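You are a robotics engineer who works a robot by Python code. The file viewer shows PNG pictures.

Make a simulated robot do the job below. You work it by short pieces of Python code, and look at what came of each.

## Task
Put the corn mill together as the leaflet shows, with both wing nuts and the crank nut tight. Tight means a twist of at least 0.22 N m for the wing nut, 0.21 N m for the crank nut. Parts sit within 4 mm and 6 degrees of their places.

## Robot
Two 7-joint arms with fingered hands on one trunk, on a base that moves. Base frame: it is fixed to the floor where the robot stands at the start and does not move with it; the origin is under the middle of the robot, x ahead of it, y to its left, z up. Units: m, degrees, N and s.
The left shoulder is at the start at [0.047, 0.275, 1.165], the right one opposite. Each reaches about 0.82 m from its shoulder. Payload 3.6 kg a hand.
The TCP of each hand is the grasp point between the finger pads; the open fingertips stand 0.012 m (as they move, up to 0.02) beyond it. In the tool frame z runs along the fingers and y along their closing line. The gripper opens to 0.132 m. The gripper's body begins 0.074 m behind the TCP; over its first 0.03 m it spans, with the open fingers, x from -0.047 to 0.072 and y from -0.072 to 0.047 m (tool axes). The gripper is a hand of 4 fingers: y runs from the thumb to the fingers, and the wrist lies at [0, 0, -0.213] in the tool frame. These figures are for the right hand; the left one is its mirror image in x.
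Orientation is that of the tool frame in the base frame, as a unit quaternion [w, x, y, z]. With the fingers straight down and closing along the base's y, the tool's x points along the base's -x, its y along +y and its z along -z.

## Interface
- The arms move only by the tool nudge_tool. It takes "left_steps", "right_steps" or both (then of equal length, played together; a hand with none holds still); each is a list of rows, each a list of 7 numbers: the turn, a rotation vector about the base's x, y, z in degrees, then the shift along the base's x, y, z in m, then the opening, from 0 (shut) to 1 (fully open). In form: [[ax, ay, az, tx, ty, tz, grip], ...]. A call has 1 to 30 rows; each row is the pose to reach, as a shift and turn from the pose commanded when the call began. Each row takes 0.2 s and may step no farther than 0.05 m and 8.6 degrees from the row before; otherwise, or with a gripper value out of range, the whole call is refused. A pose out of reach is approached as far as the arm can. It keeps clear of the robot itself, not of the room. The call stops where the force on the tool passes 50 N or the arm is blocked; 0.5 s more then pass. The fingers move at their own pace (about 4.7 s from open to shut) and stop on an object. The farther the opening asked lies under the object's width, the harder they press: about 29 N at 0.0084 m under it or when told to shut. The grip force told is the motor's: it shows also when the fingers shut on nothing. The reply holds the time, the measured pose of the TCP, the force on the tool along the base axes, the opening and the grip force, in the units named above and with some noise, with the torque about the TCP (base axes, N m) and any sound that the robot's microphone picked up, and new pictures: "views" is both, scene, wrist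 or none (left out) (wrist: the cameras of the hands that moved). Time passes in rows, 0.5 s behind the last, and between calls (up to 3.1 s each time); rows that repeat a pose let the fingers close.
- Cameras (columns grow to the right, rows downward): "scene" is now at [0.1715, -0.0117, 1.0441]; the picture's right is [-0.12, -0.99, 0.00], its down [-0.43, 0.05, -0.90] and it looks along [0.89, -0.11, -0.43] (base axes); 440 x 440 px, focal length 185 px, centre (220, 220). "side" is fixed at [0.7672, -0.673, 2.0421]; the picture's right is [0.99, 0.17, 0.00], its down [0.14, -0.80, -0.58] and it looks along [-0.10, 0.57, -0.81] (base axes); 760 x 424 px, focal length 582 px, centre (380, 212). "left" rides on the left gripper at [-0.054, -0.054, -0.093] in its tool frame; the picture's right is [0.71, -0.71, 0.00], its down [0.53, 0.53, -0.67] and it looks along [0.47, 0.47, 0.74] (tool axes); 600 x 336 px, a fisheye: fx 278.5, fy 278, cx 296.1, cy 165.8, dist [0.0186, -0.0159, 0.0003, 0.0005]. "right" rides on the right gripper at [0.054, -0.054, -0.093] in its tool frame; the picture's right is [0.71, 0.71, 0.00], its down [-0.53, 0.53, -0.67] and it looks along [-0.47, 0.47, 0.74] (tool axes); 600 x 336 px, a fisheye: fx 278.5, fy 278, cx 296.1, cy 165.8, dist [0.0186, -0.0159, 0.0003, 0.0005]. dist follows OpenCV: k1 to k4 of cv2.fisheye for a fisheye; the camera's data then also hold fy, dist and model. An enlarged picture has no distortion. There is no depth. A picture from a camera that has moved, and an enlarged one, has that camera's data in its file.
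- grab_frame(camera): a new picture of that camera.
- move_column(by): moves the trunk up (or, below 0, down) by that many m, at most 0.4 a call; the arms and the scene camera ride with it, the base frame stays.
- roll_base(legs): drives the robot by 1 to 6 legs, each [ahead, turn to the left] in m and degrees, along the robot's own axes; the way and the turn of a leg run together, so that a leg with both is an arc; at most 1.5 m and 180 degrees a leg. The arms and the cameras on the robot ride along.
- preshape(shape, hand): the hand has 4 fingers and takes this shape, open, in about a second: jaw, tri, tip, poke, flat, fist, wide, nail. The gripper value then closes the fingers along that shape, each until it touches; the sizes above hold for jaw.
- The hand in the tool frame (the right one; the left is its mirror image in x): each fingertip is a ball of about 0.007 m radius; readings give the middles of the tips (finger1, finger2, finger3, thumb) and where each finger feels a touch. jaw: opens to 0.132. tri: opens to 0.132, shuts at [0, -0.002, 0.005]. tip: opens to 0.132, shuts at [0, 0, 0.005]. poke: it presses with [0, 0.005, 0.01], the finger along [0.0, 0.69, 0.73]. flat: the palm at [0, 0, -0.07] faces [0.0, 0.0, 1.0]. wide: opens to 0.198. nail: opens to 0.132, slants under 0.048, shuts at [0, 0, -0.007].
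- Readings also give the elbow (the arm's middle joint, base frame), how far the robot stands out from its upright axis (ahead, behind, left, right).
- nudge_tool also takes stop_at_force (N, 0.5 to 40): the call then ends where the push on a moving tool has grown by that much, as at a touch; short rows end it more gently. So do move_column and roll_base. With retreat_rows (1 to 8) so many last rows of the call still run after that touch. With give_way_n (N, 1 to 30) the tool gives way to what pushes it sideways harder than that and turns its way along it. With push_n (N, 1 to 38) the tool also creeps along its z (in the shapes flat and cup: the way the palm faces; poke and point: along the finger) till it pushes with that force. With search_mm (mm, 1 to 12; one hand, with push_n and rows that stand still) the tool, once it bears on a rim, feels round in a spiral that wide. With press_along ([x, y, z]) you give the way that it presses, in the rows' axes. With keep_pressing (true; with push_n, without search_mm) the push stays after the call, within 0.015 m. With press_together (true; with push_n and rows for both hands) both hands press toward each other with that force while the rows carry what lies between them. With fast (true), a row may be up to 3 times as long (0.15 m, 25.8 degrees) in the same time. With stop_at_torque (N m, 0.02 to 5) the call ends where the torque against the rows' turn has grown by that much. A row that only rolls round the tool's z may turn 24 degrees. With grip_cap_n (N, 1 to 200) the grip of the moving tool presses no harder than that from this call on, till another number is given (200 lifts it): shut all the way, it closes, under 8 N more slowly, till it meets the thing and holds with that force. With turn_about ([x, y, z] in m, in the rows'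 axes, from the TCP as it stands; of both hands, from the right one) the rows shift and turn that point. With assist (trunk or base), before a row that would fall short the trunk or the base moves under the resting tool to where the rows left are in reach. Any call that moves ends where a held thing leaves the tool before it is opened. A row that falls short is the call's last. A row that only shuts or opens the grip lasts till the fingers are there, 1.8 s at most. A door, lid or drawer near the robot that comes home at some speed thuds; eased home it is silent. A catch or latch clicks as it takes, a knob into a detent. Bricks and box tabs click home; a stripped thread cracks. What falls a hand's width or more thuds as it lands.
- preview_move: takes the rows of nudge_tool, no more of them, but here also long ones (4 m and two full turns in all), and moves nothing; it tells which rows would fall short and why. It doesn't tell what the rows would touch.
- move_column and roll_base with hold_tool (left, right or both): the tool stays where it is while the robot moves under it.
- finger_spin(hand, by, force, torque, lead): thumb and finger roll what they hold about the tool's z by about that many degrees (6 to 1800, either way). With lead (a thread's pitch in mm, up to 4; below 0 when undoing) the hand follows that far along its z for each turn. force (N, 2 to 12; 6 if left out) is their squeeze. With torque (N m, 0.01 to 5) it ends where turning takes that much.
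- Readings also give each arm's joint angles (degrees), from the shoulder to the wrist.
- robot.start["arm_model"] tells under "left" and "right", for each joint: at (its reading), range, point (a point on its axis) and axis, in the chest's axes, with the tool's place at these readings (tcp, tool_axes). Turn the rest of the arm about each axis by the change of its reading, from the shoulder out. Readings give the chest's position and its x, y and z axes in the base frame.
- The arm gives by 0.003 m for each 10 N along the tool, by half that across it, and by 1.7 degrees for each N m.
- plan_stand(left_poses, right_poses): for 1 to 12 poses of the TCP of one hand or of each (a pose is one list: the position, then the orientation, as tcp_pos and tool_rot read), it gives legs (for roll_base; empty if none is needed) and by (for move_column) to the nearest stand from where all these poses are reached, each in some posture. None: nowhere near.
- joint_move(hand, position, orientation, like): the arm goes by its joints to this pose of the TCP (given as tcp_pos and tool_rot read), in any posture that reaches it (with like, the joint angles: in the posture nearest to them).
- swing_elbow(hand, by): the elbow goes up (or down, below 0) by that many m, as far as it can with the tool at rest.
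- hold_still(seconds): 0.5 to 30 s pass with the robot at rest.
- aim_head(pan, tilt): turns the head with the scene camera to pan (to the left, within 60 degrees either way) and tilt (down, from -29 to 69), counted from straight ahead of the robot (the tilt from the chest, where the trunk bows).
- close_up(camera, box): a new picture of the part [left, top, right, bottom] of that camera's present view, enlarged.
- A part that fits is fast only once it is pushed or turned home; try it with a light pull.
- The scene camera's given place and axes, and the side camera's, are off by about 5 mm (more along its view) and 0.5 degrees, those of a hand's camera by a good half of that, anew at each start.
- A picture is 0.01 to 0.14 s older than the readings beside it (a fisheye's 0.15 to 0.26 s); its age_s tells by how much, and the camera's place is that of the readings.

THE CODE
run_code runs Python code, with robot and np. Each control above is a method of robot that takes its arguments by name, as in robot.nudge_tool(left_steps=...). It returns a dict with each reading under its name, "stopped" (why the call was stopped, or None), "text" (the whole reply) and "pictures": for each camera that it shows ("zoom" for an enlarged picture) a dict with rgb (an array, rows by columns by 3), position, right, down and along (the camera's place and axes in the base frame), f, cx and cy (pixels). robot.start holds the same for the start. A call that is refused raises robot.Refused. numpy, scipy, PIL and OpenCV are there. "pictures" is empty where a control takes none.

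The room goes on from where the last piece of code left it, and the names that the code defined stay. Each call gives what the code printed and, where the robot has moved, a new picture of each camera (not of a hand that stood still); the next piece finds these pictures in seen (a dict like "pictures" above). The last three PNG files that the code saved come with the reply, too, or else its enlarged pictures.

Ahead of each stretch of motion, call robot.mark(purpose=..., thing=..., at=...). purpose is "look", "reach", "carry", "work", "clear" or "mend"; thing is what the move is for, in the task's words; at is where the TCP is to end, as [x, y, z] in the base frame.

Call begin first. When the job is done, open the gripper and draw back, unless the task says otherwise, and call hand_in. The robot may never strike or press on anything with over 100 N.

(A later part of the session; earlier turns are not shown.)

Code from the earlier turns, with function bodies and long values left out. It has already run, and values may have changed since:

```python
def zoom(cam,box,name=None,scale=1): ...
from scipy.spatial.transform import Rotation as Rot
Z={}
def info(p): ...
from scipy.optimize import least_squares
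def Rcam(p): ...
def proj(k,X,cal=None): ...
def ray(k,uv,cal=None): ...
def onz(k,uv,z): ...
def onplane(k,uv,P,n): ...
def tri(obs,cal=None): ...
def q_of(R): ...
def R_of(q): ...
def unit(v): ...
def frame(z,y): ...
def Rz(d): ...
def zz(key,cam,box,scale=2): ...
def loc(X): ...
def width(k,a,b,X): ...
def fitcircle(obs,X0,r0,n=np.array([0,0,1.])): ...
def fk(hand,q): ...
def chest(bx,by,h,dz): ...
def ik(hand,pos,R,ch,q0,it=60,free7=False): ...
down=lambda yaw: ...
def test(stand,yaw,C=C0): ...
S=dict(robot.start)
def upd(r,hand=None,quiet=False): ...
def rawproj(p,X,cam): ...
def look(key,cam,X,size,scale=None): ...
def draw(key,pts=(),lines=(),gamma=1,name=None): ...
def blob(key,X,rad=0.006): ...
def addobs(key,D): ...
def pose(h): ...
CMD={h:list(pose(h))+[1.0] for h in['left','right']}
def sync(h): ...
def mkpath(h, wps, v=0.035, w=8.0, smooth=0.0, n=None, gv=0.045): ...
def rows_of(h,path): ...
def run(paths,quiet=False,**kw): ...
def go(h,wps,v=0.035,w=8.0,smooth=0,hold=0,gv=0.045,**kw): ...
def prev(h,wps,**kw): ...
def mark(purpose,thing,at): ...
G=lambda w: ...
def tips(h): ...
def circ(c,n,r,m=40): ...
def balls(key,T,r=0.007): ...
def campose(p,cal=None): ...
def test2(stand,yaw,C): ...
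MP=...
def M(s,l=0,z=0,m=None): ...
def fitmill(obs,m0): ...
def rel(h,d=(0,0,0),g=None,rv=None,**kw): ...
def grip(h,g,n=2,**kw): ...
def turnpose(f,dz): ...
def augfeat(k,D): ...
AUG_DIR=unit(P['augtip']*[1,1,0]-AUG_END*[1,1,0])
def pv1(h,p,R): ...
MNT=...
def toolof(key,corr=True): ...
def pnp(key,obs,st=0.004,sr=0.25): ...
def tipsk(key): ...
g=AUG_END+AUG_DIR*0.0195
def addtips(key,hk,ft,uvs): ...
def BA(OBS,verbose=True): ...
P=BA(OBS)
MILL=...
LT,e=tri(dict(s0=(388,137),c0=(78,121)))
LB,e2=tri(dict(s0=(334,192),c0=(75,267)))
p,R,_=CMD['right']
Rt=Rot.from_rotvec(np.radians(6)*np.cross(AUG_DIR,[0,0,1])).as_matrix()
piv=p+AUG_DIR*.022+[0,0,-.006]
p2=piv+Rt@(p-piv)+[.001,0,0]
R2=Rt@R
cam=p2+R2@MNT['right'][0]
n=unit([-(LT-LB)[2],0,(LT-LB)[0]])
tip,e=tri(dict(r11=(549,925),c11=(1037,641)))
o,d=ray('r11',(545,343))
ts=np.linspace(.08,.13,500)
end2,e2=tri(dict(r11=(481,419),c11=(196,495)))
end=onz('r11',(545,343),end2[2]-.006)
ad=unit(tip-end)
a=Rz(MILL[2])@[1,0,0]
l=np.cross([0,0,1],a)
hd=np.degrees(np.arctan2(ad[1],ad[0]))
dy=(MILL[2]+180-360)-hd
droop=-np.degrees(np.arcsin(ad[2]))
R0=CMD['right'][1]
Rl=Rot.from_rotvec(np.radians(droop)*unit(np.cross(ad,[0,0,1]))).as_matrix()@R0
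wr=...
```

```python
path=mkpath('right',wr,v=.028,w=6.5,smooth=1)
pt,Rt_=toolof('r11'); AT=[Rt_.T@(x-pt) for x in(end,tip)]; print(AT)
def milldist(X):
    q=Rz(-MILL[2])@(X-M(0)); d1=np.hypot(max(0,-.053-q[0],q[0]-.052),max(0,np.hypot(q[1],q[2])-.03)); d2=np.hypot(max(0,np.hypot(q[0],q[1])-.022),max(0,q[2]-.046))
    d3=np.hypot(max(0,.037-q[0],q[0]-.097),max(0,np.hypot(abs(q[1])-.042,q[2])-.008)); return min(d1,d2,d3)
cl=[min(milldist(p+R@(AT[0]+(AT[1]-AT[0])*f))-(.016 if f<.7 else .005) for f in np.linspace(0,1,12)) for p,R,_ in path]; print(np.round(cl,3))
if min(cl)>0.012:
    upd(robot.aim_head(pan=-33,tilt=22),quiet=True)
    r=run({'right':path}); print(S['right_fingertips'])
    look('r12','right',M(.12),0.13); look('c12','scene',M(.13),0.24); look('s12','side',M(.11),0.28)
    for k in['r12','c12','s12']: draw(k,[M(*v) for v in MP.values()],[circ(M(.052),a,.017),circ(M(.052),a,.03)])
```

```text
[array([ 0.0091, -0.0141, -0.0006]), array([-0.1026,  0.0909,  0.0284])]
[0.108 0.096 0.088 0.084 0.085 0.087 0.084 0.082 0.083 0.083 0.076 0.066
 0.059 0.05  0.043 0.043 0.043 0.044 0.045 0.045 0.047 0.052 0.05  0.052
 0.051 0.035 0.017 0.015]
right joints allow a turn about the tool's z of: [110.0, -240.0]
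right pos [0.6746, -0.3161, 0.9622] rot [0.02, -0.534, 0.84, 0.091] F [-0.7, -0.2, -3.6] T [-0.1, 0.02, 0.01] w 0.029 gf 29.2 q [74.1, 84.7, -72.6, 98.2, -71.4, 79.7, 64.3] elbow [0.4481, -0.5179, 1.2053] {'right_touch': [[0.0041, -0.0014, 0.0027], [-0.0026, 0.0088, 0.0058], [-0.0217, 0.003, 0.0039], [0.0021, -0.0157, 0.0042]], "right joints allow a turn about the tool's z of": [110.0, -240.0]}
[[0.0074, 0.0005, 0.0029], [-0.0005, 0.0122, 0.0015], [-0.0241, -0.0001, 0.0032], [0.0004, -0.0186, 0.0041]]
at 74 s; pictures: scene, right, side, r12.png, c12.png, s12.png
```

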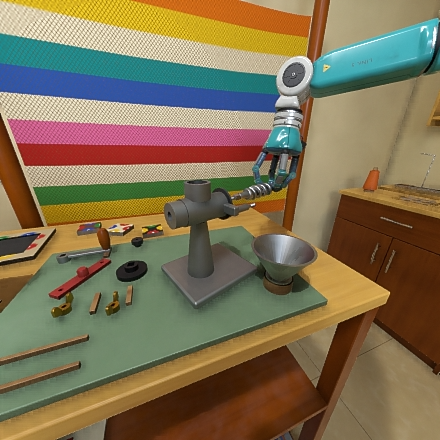

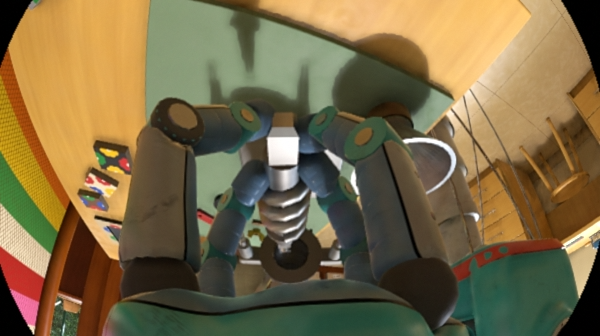

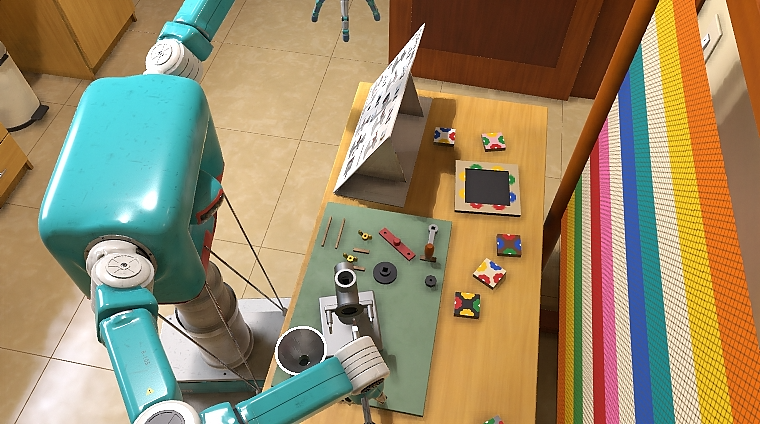

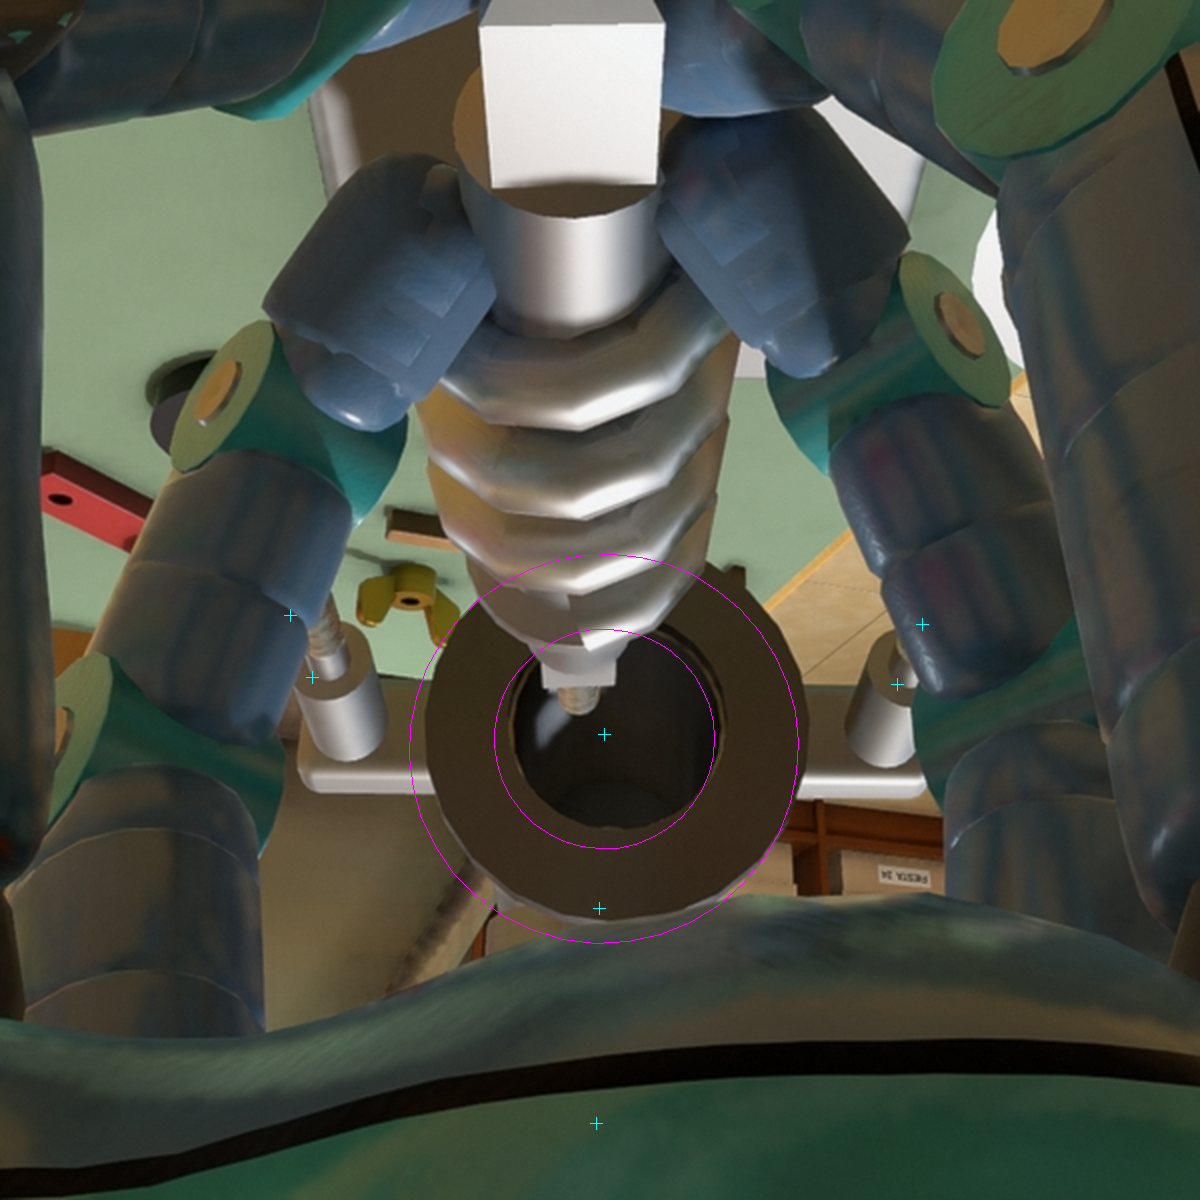

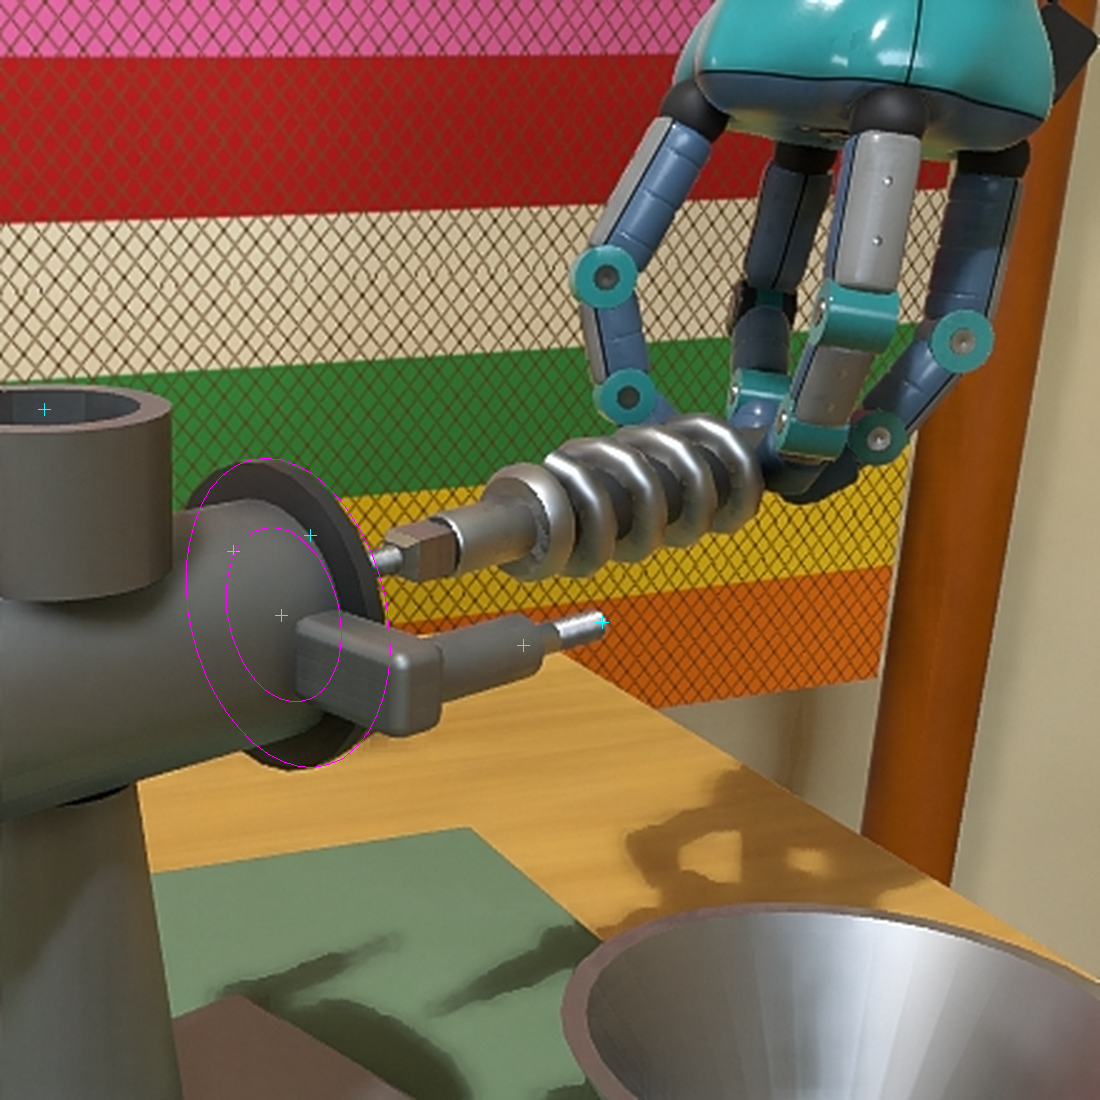

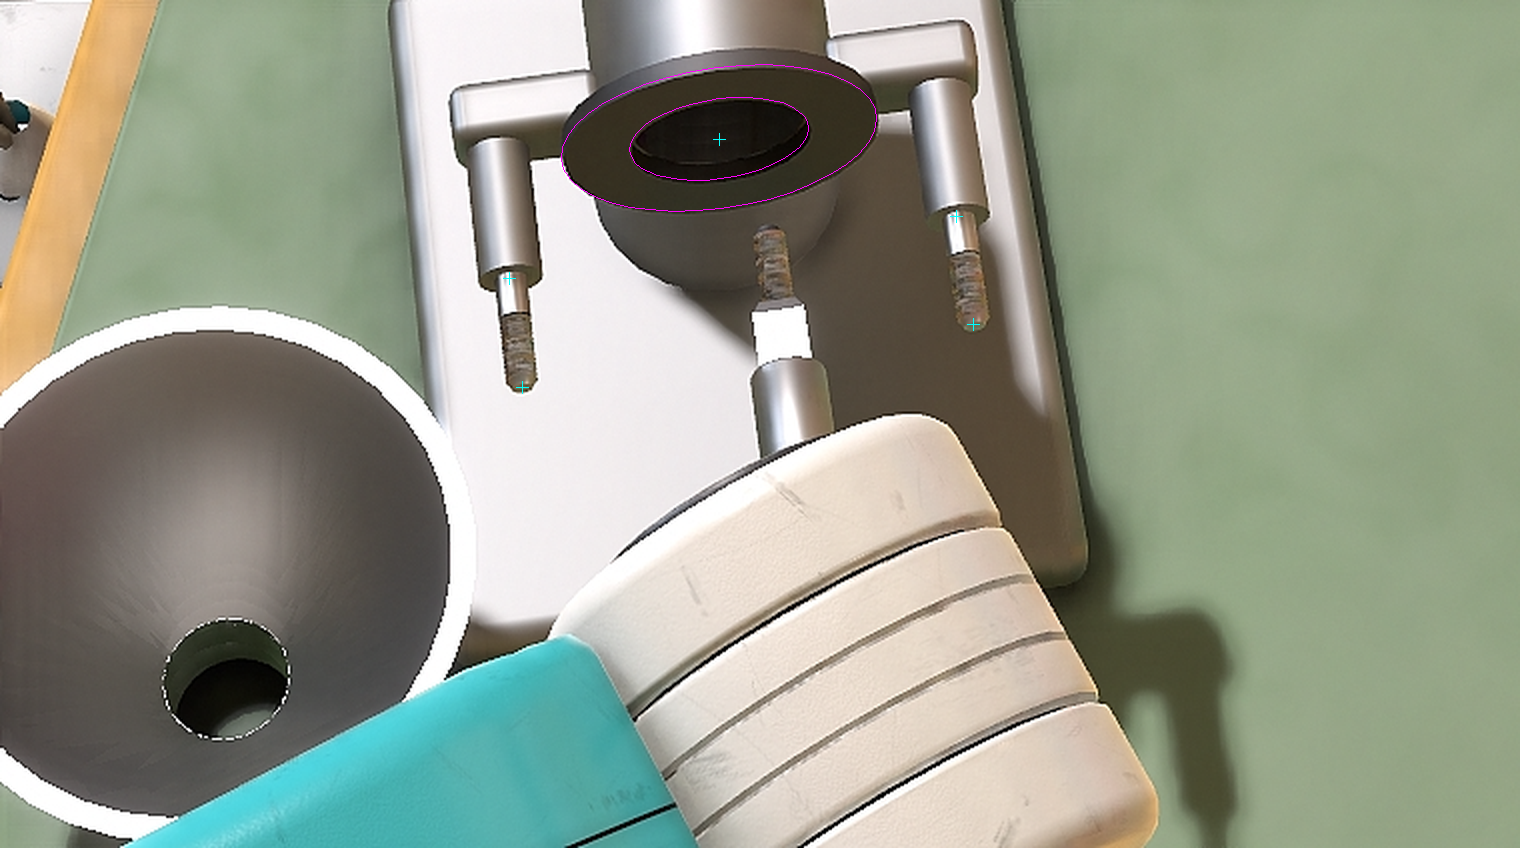

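```python
pnp('r12',[(M(.052),(617,720)),(M(*MP['postL']),(328,668)),(M(*MP['postR']),(906,674)),(P['w1'],(410,600)),(P['barB'],(60,499))])
def mloc(X): return np.round(1000*(Rz(-MILL[2])@(np.asarray(X)-M(0))),1)
def fitpose(obs,p0,R0,sp=.01,sr=10):
    def f(x):
        R=Rot.from_rotvec(x[3:]).as_matrix()@R0; r=[]
        for k,q,uv in obs:
            X=p0+x[:3]+R@np.array(q); r.append((proj(k,X)-uv)/Z[k]['scale']/Z[k]['f']*np.dot(X-Z[k]['position'],Z[k]['along'])/.0003)
        return np.concatenate(r+[x[:3]/sp,x[3:]/np.radians(sr)])
    s=least_squares(f,np.zeros(6),x_scale=.001,loss='soft_l1'); print('fit res',np.round(s.fun[:-6]*.3,1))
    return p0+s.x[:3],Rot.from_rotvec(s.x[3:]).as_matrix()@R0
Rhome=Rz(MILL[2]+180)
obs=[('r12',(.0035,-.006,.006),(481,26)),('r12',(.0035,.006,.006),(664,23)),('r12',(.0205,-.006,.006),(492,187)),('r12',(.0205,.006,.006),(657,184)),('r12',(.1375,-.005,.005),(543,686)),('r12',(.1375,.005,.005),(615,685)),('r12',(.156,0,0),(579,698)),
('s12',(.156,0,0),(769,230)),('s12',(.1375,.005,.005),(752,312)),('s12',(.1375,-.005,.005),(808,306)),('c12',(.140,0,0),(397,556)),('c12',(.1375,.005,.005),(417,545)),('c12',(.1375,.005,-.005),(419,582))]
pt,Rt_=toolof('r12'); print('from grip',mloc(pt+Rt_@AT[0]),mloc(pt+Rt_@AT[1]))
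pa,Ra=fitpose(obs,pt+Rt_@AT[0],Rhome,sp=.002)
print(mloc(pa),mloc(pa+Ra@[.156,0,0]),np.degrees(Rot.from_matrix(Rhome.T@Ra).as_rotvec()),'tcp',mloc(pt),'true-cmd',pt-CMD['right'][0])
draw('c12',[pa,pa+Ra@[.156,0,0]],[circ(pa+Ra@[u,0,0],Ra[:,0],r) for u,r in[(.04,.016),(.06,.016),(.08,.016),(.102,.013),(.1265,.007)]]+balls('c12',tipsk('r12')))
```

```text
pnp r12 [ 1.7 -1.8  1.1] [ 0.31  0.11 -0.17] res [-0.1  0.4  0.1 -0.3  0.  -0.2  0.   0.2 -0.1 -0.1]
from grip [231.1   5.1   9.1] [75.2  5.   9.4]
fit res [ 0.1  0.4  0.   0.3  0.1 -0.4 -0.3 -0.5 -1.1  0.2 -0.7 -0.1 -1.2 -0.5
 -0.  -0.2 -0.2 -0.1 -0.6 -0.6  0.2  0.1  1.6 -1.6  0.6  0.3]
[229.1   5.4   8.1] [73.2  6.9  3.4] [-3.6339  1.7791 -0.4978] tcp [215.1   1.1  11.6] true-cmd [ 0.002  -0.0026 -0.0004]
at 74 s; pictures: c12.png
```

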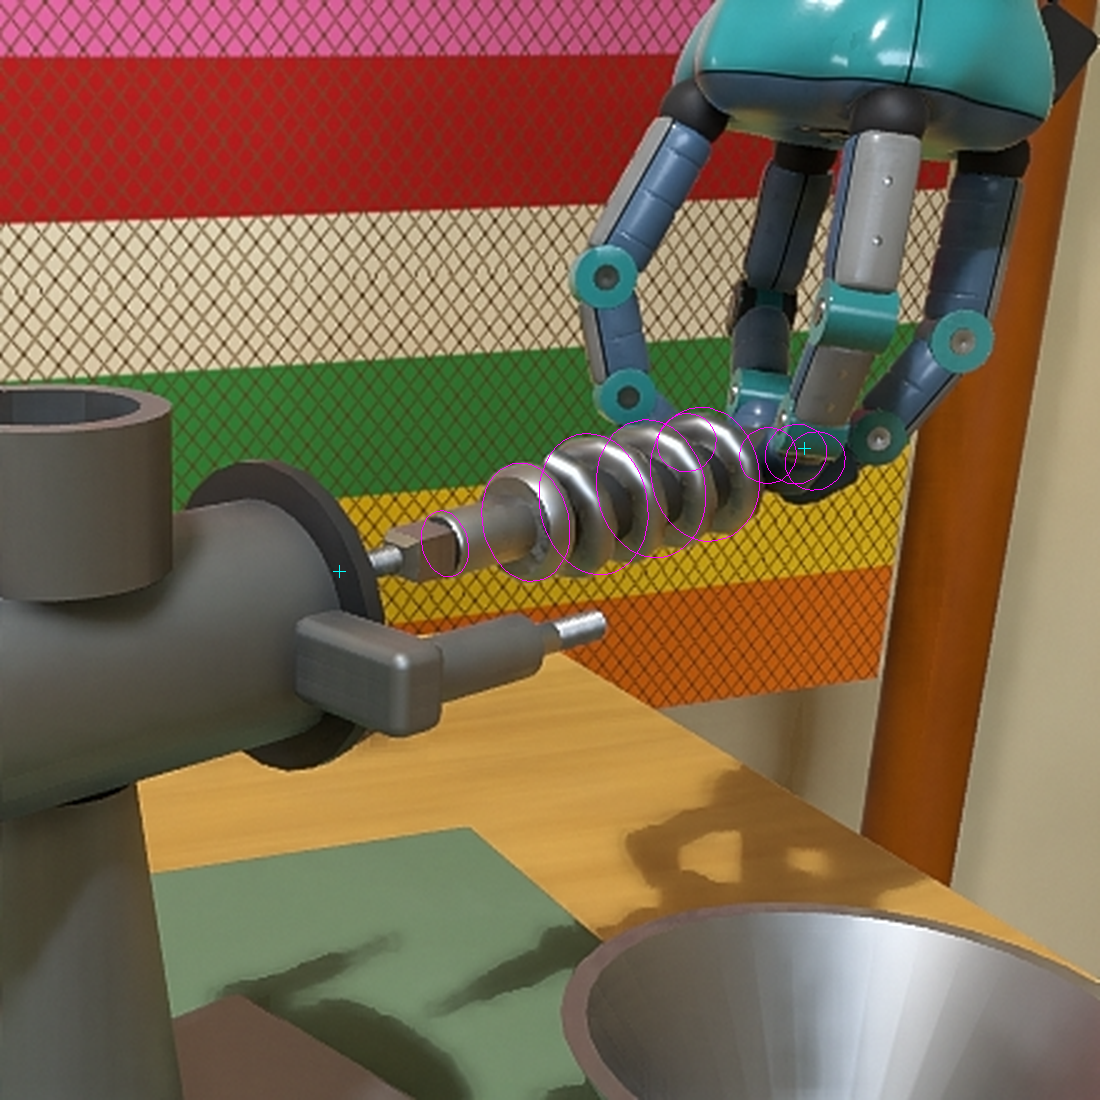

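```python
def retarget(h,pt,pa,Ra,pa2,Ra2):
    # the commanded pose that takes a held thing from (pa,Ra) to (pa2,Ra2); pt is the true TCP now
    D=Ra2@Ra.T; p,R,g=CMD[h]; return (p+(pa2+D@(pt-pa))-pt, D@R, None)
pa=M(.2291,.0054,.0066); Ra=Rhome@Rot.from_rotvec(np.radians([-2.5,1.1,-.5])).as_matrix()
wp=[retarget('right',pt,pa,Ra,M(s),Rhome) for s in(.212,.165)]
mark('work','auger',M(.062))
r=go('right',wp,v=.008,stop_at_force=4)
look('r12','right',M(.07),0.1); look('c12','scene',M(.09),0.19); look('s12','side',M(.05),0.25)
for k in['r12','c12','s12']: draw(k,[M(*v) for v in MP.values()],[circ(M(.052),a,.017)]+[circ(M(.165-u),a,r) for u,r in[(.04,.016),(.06,.016),(.08,.016),(.102,.013)]])
```

```text
right joints allow a turn about the tool's z of: [100.0, -250.0]
right pos [0.649, -0.2579, 0.9564] rot [0.0, -0.534, 0.839, 0.107] F [0.4, 0.5, -2.6] T [-0.16, -0.03, 0.01] w 0.0291 gf 29.3 q [75.5, 79.8, -72.4, 104.0, -71.7, 79.7, 75.0] elbow [0.4717, -0.5021, 1.1932] {'right_touch': [[0.0051, -0.0019, 0.0031], [-0.0035, 0.0089, 0.0049], [-0.0222, 0.0035, 0.0052], [0.0029, -0.0155, 0.0046]], "right joints allow a turn about the tool's z of": [100.0, -250.0]}
at 77 s; pictures: scene, right, side, r12.png, c12.png, s12.png
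```

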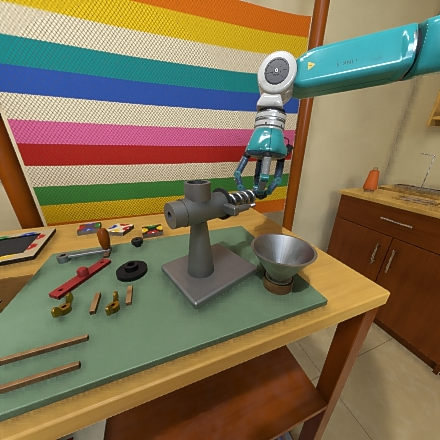

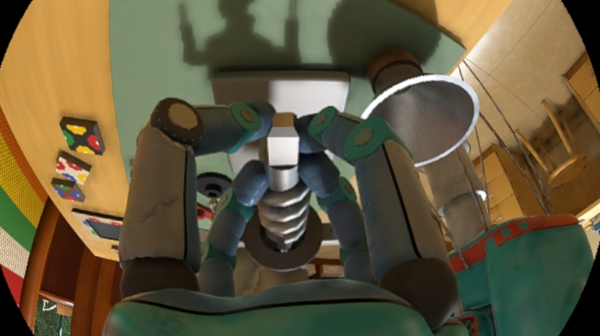

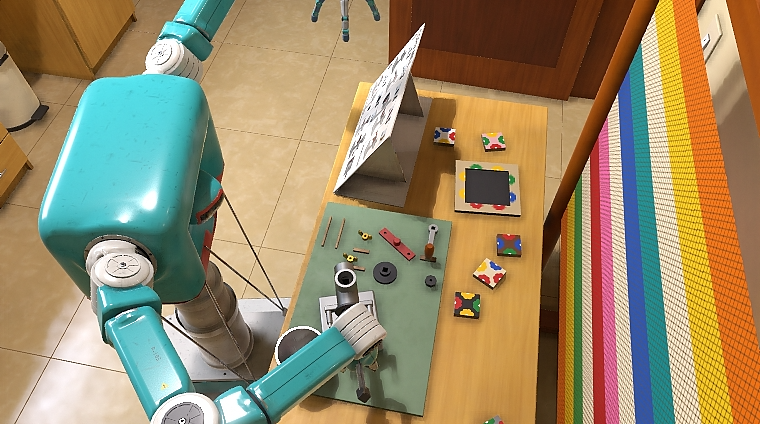

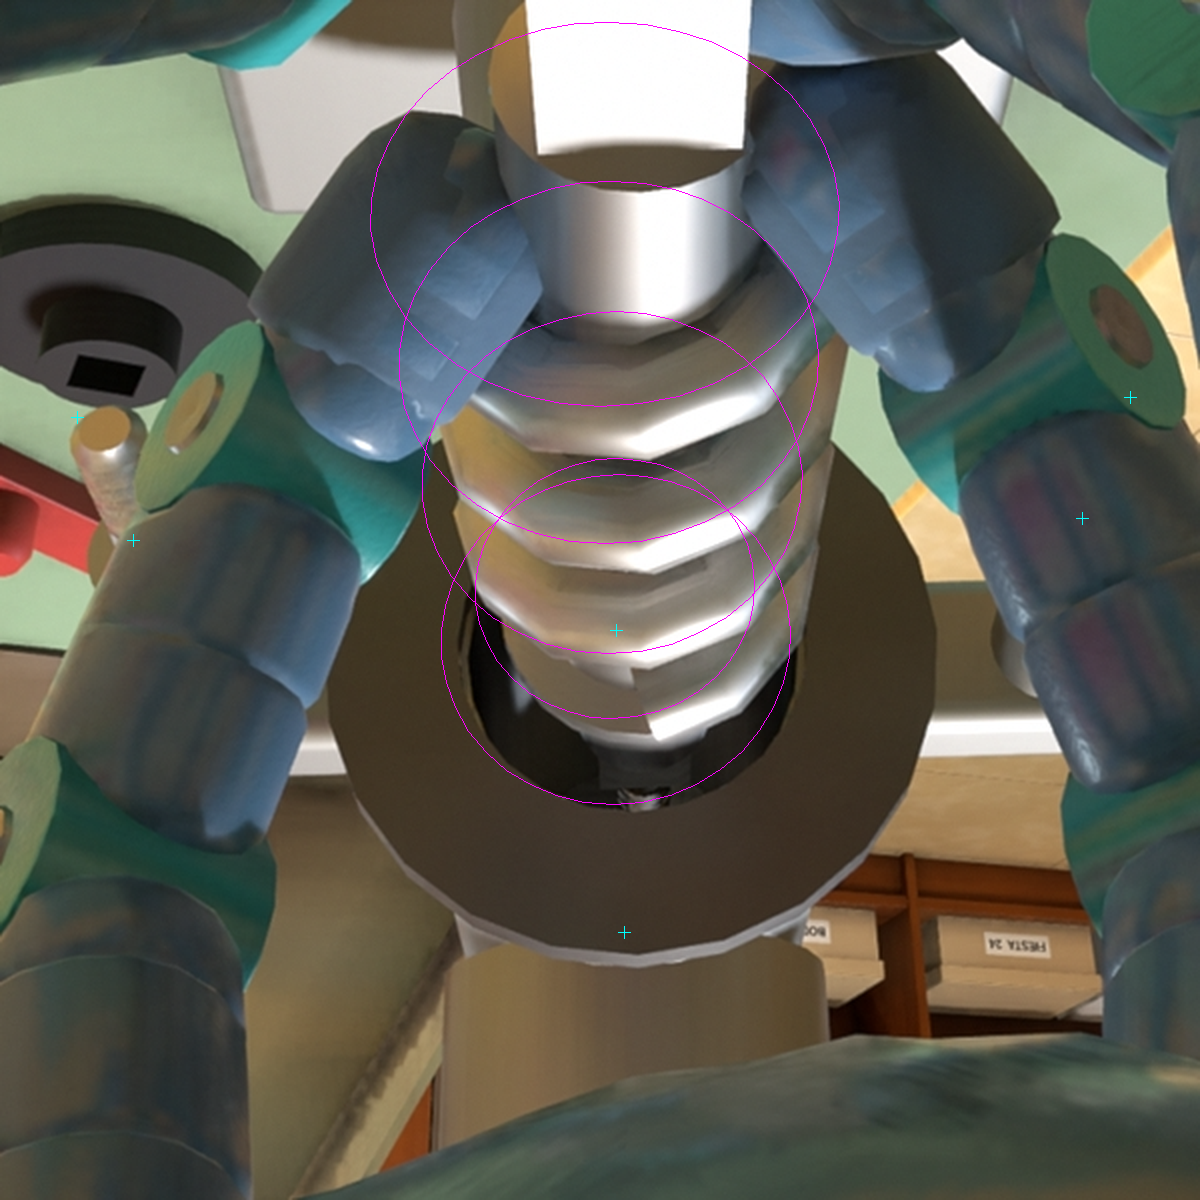

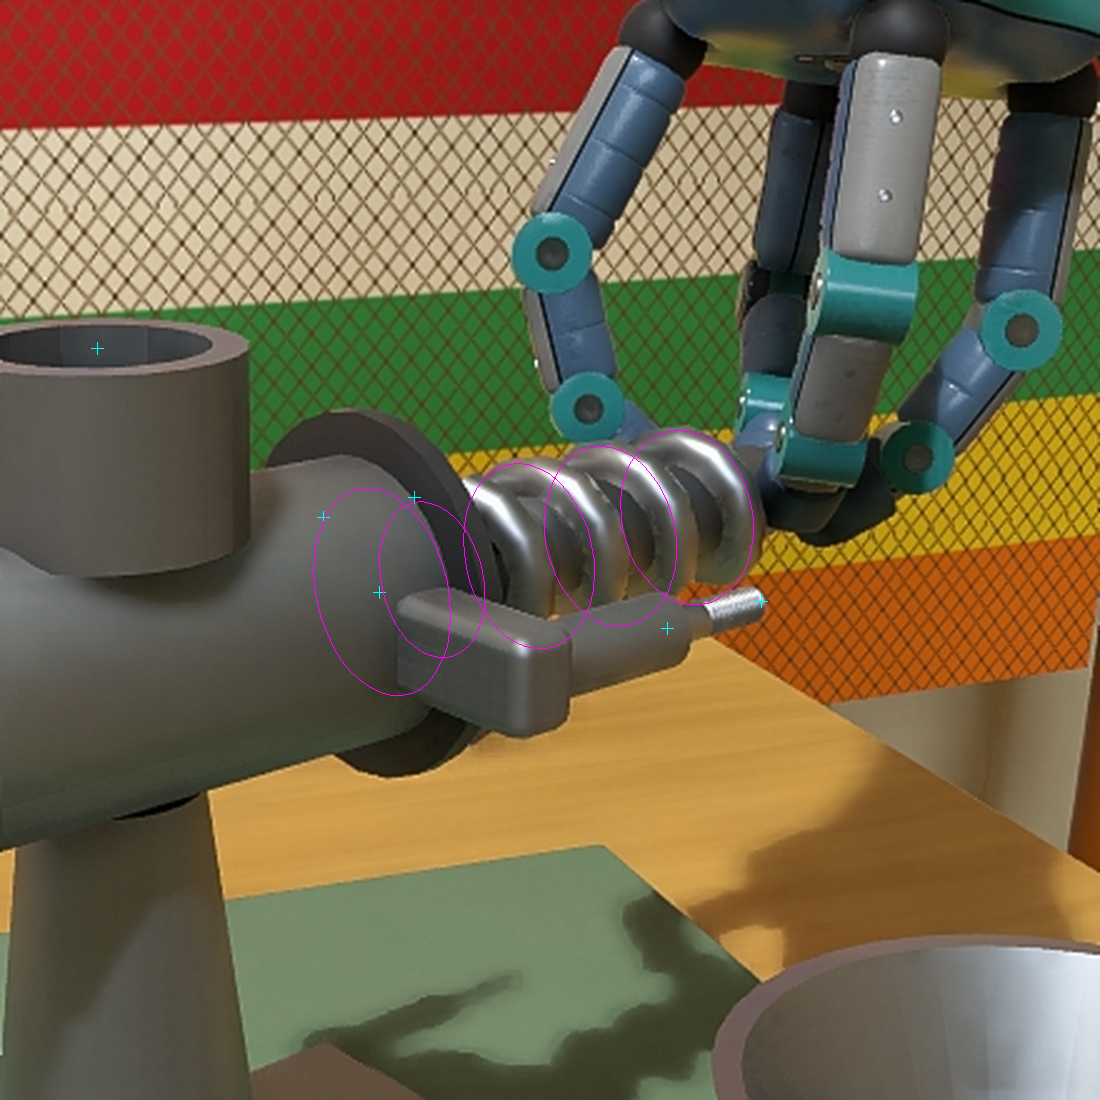

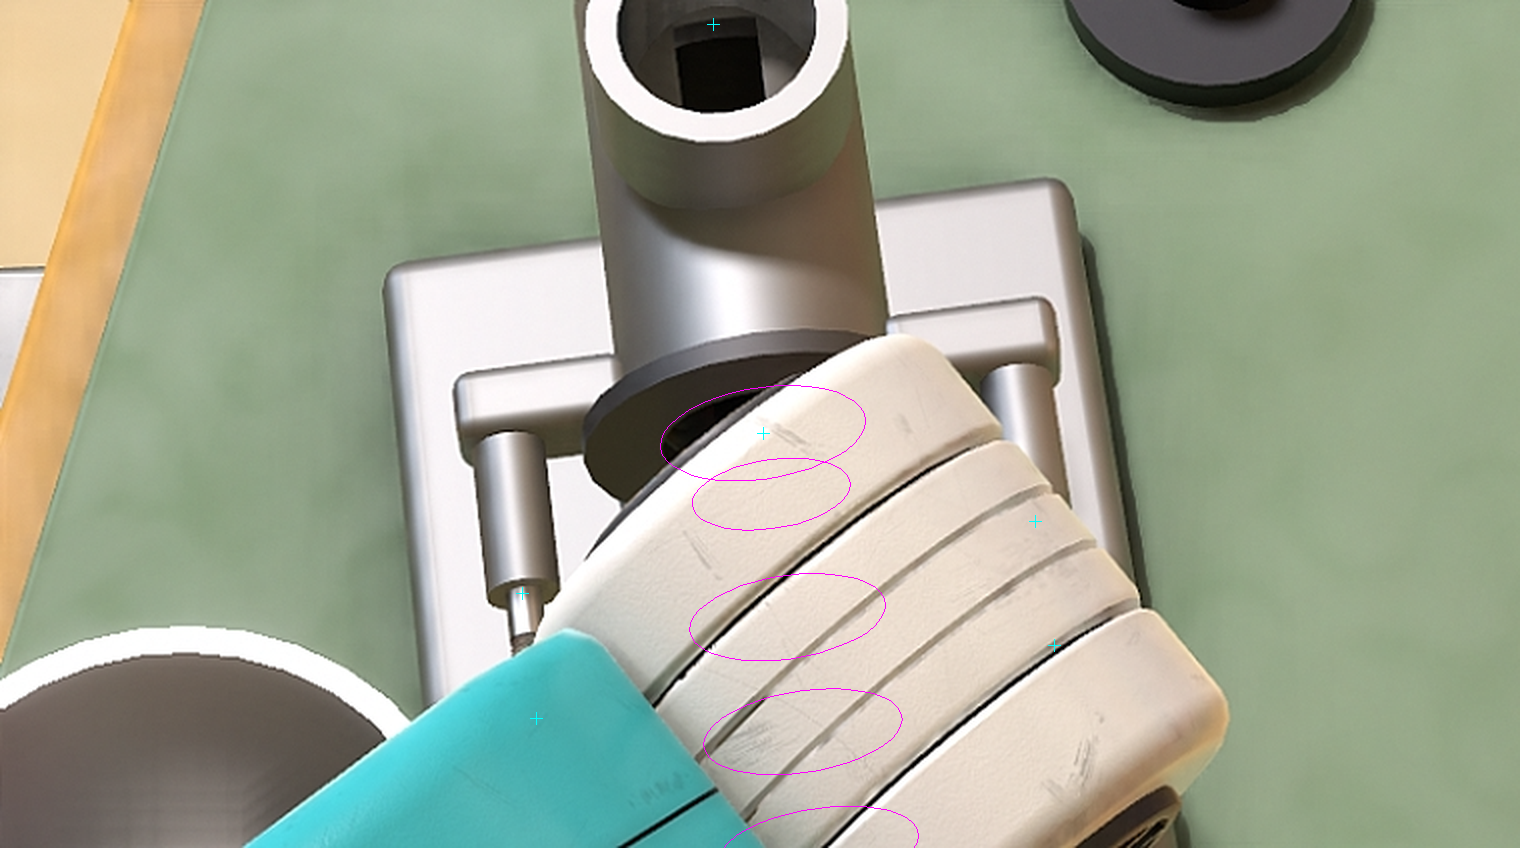

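```python
p=CMD['right'][0]
r=go('right',[(p+l*.001-a*.005,None,None),(p+l*.001-a*.058,None,None)],v=.005,stop_at_force=4)
look('r12','right',M(.07),0.1); look('c12','scene',M(.03),0.22); look('s12','side',M(.0),0.25)
```

```text
right joints allow a turn about the tool's z of: [90.0, -260.0]
right pos [0.6307, -0.2015, 0.9571] rot [0.0, -0.534, 0.839, 0.105] F [0.4, -0.8, -6.6] T [-0.3, -0.06, 0.02] w 0.0294 gf 29.4 q [79.1, 74.2, -74.2, 108.4, -73.3, 77.9, 85.4] elbow [0.4949, -0.4777, 1.193] {'right_touch': [[0.0051, -0.0015, 0.0032], [-0.0032, 0.0086, 0.0049], [-0.0219, 0.0032, 0.006], [0.0016, -0.0152, 0.0037]], "right joints allow a turn about the tool's z of": [90.0, -260.0]}
at 80 s; pictures: scene, right, side, r12.png, c12.png, s12.png
```

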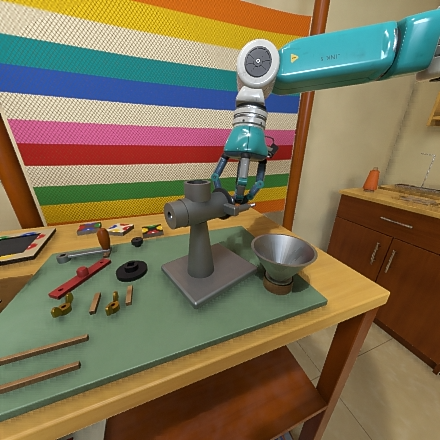

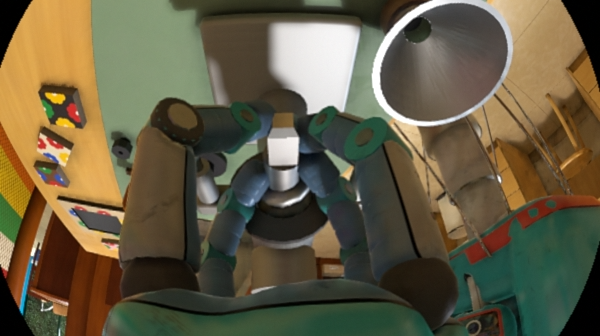

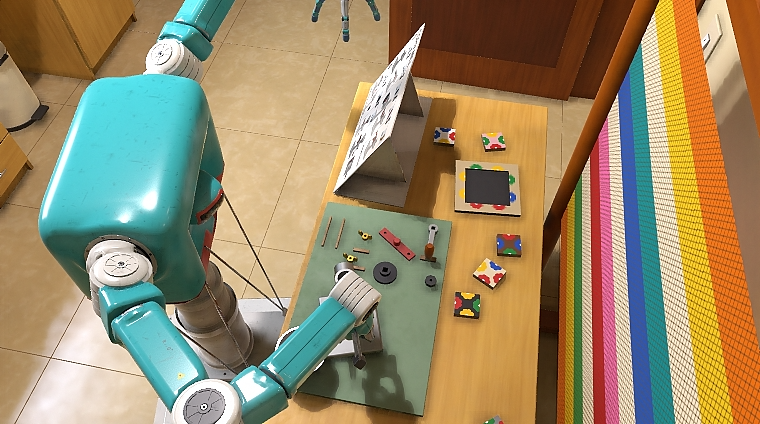

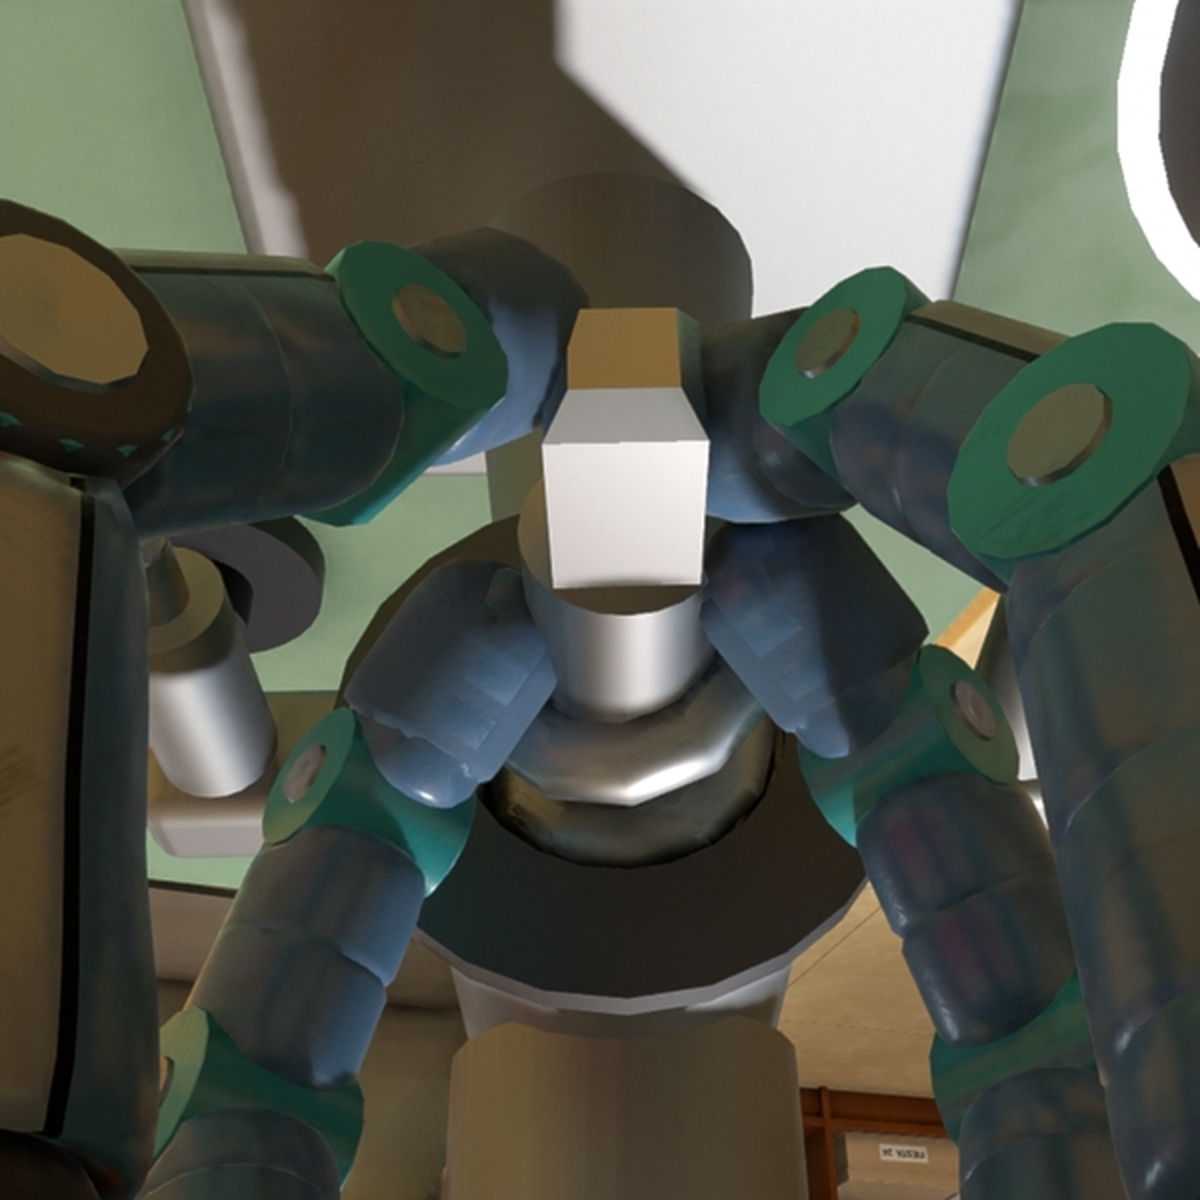

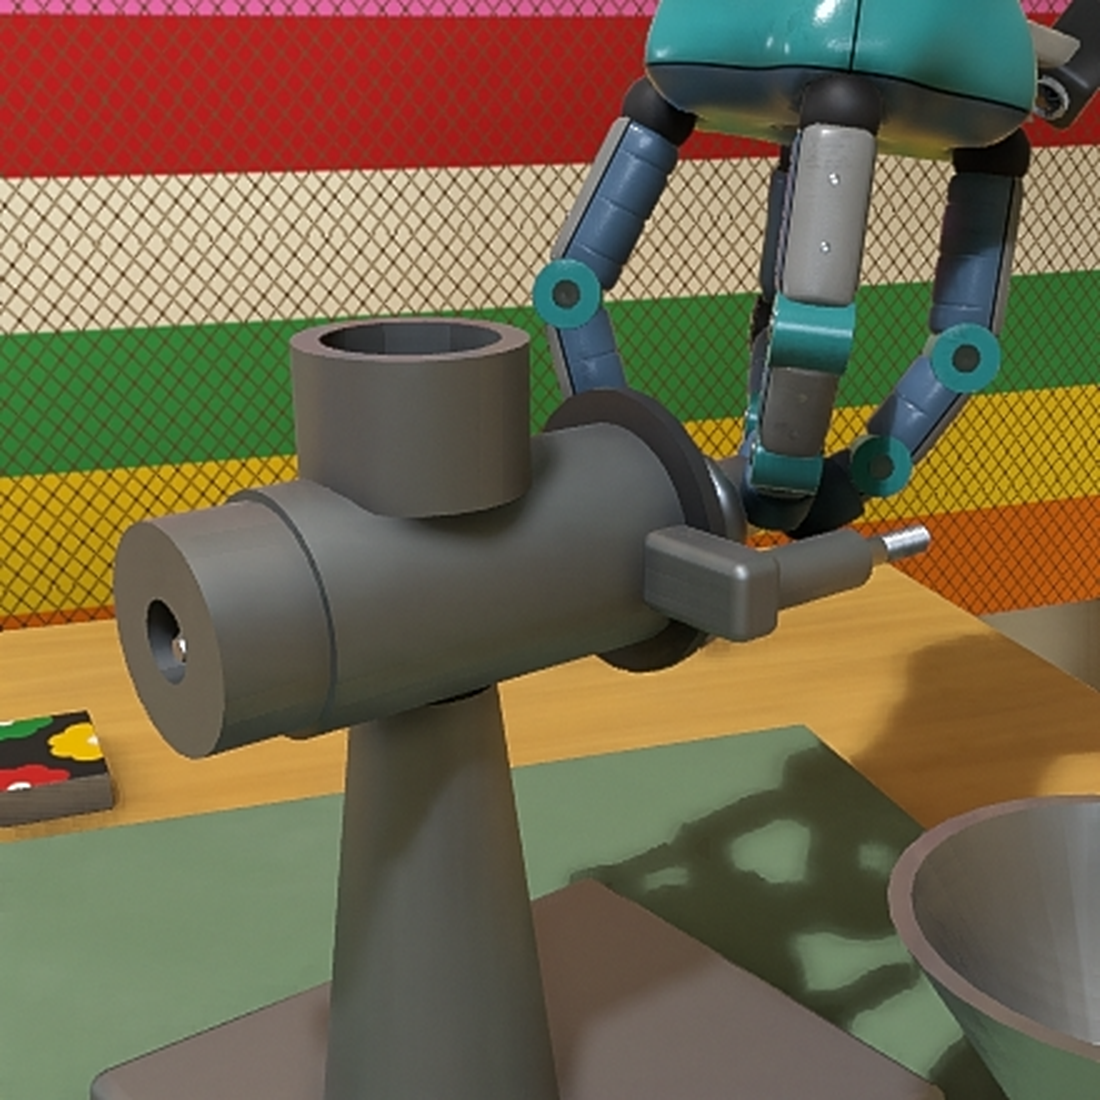

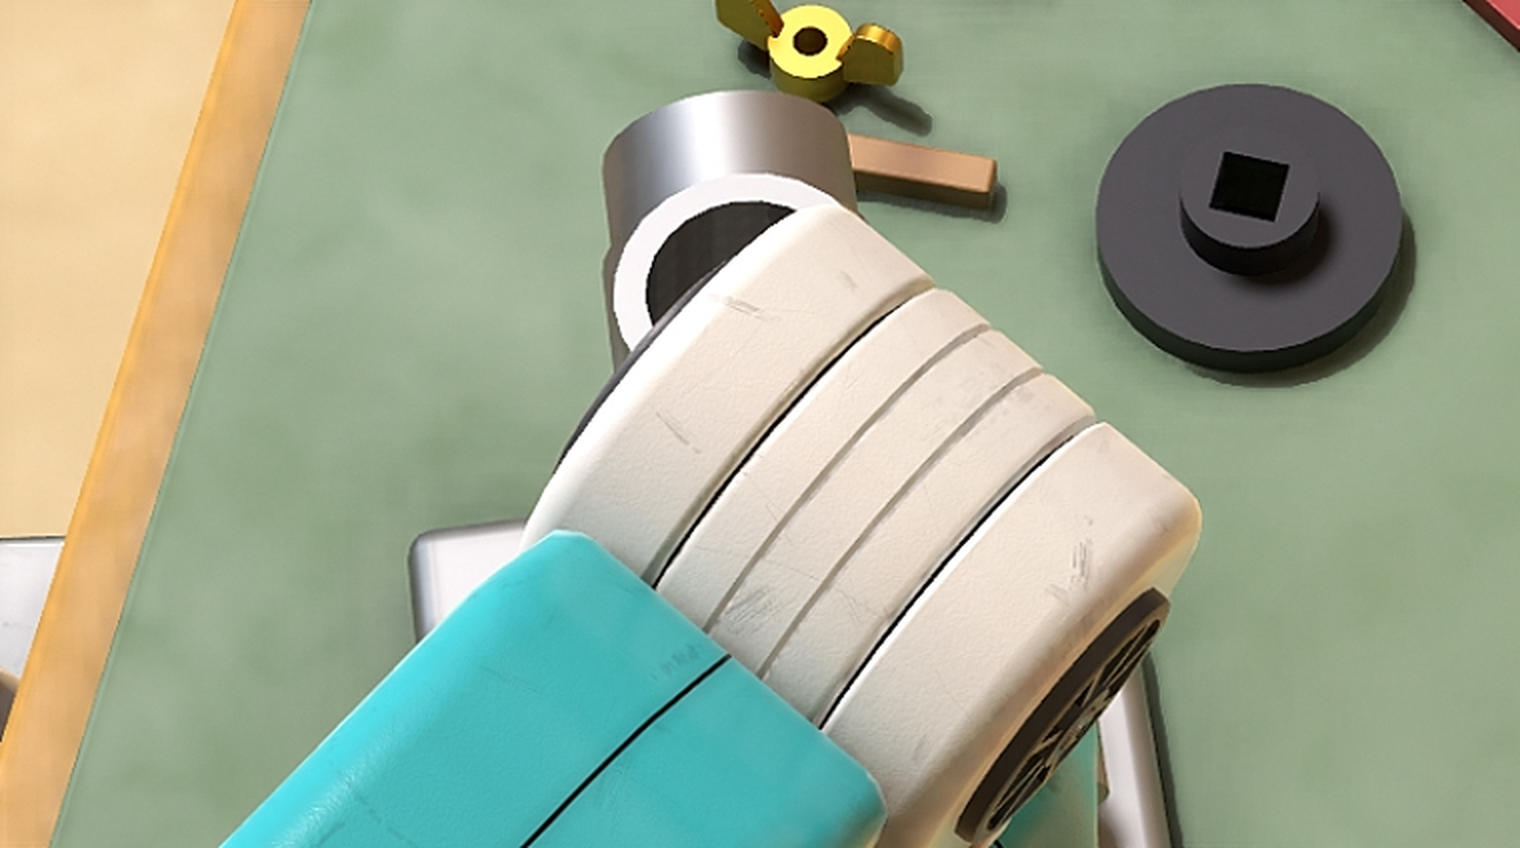

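```python
p=CMD['right'][0]
r=go('right',[(p+[0,0,-.0012]-a*.002,None,None),(p+[0,0,-.0012]-a*.007,None,None)],v=.003,stop_at_force=4)
p=CMD['right'][0]
mark('reach','auger',M(.118))
r=go('right',[(None,None,G(.038)),(p+a*.004+l*.002,None,G(.044)),(p+a*.012+l*.004,None,G(.044)),(p+a*.036+l*.004,None,G(.036))],v=.008,gv=1)
print(S['right_fingertips'])
look('r12','right',M(.09),0.1); look('c12','scene',M(.03),0.24)
```

```text
right joints allow a turn about the tool's z of: [90.0, -260.0] | stopped in row 3 (right hand): the force on the tool changed by as much as was asked; the commanded pose now lies on the row's line, as far along as the tool got
right pos [0.6296, -0.1959, 0.9559] rot [0.0, -0.532, 0.84, 0.107] F [0.8, -2.1, -3.6] T [-0.15, -0.09, -0.06] w 0.0294 gf 28.6 q [79.2, 73.6, -74.2, 108.6, -73.5, 77.7, 86.3] elbow [0.4962, -0.476, 1.1975] {'right_touch': [[0.006, -0.002, 0.0028], [-0.0031, 0.0089, 0.0044], [-0.0217, 0.0024, 0.0059], [0.0024, -0.0158, 0.0036]], "right joints allow a turn about the tool's z of": [90.0, -260.0]}
STOPPED: stopped in row 3 (right hand): the force on the tool changed by as much as was asked; the commanded pose now lies on the row's line, as far along as the tool got
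right joints allow a turn about the tool's z of: [90.0, -250.0]
right pos [0.6456, -0.2293, 0.9556] rot [0.0, -0.534, 0.838, 0.11] F [0.9, -0.3, -0.3] T [0.02, 0.01, -0.03] w 0.036 gf 0.1 q [77.3, 76.8, -73.6, 104.9, -72.1, 78.6, 79.1] elbow [0.4845, -0.4908, 1.1954] {"right joints allow a turn about the tool's z of": [90.0, -250.0]}
[[0.0227, 0.0, 0.0049], [0.0008, 0.0224, 0.0052], [-0.0258, 0.0001, 0.0054], [-0.0004, -0.0236, 0.0047]]
at 83 s; pictures: scene, right, side, r12.png, c12.png
```

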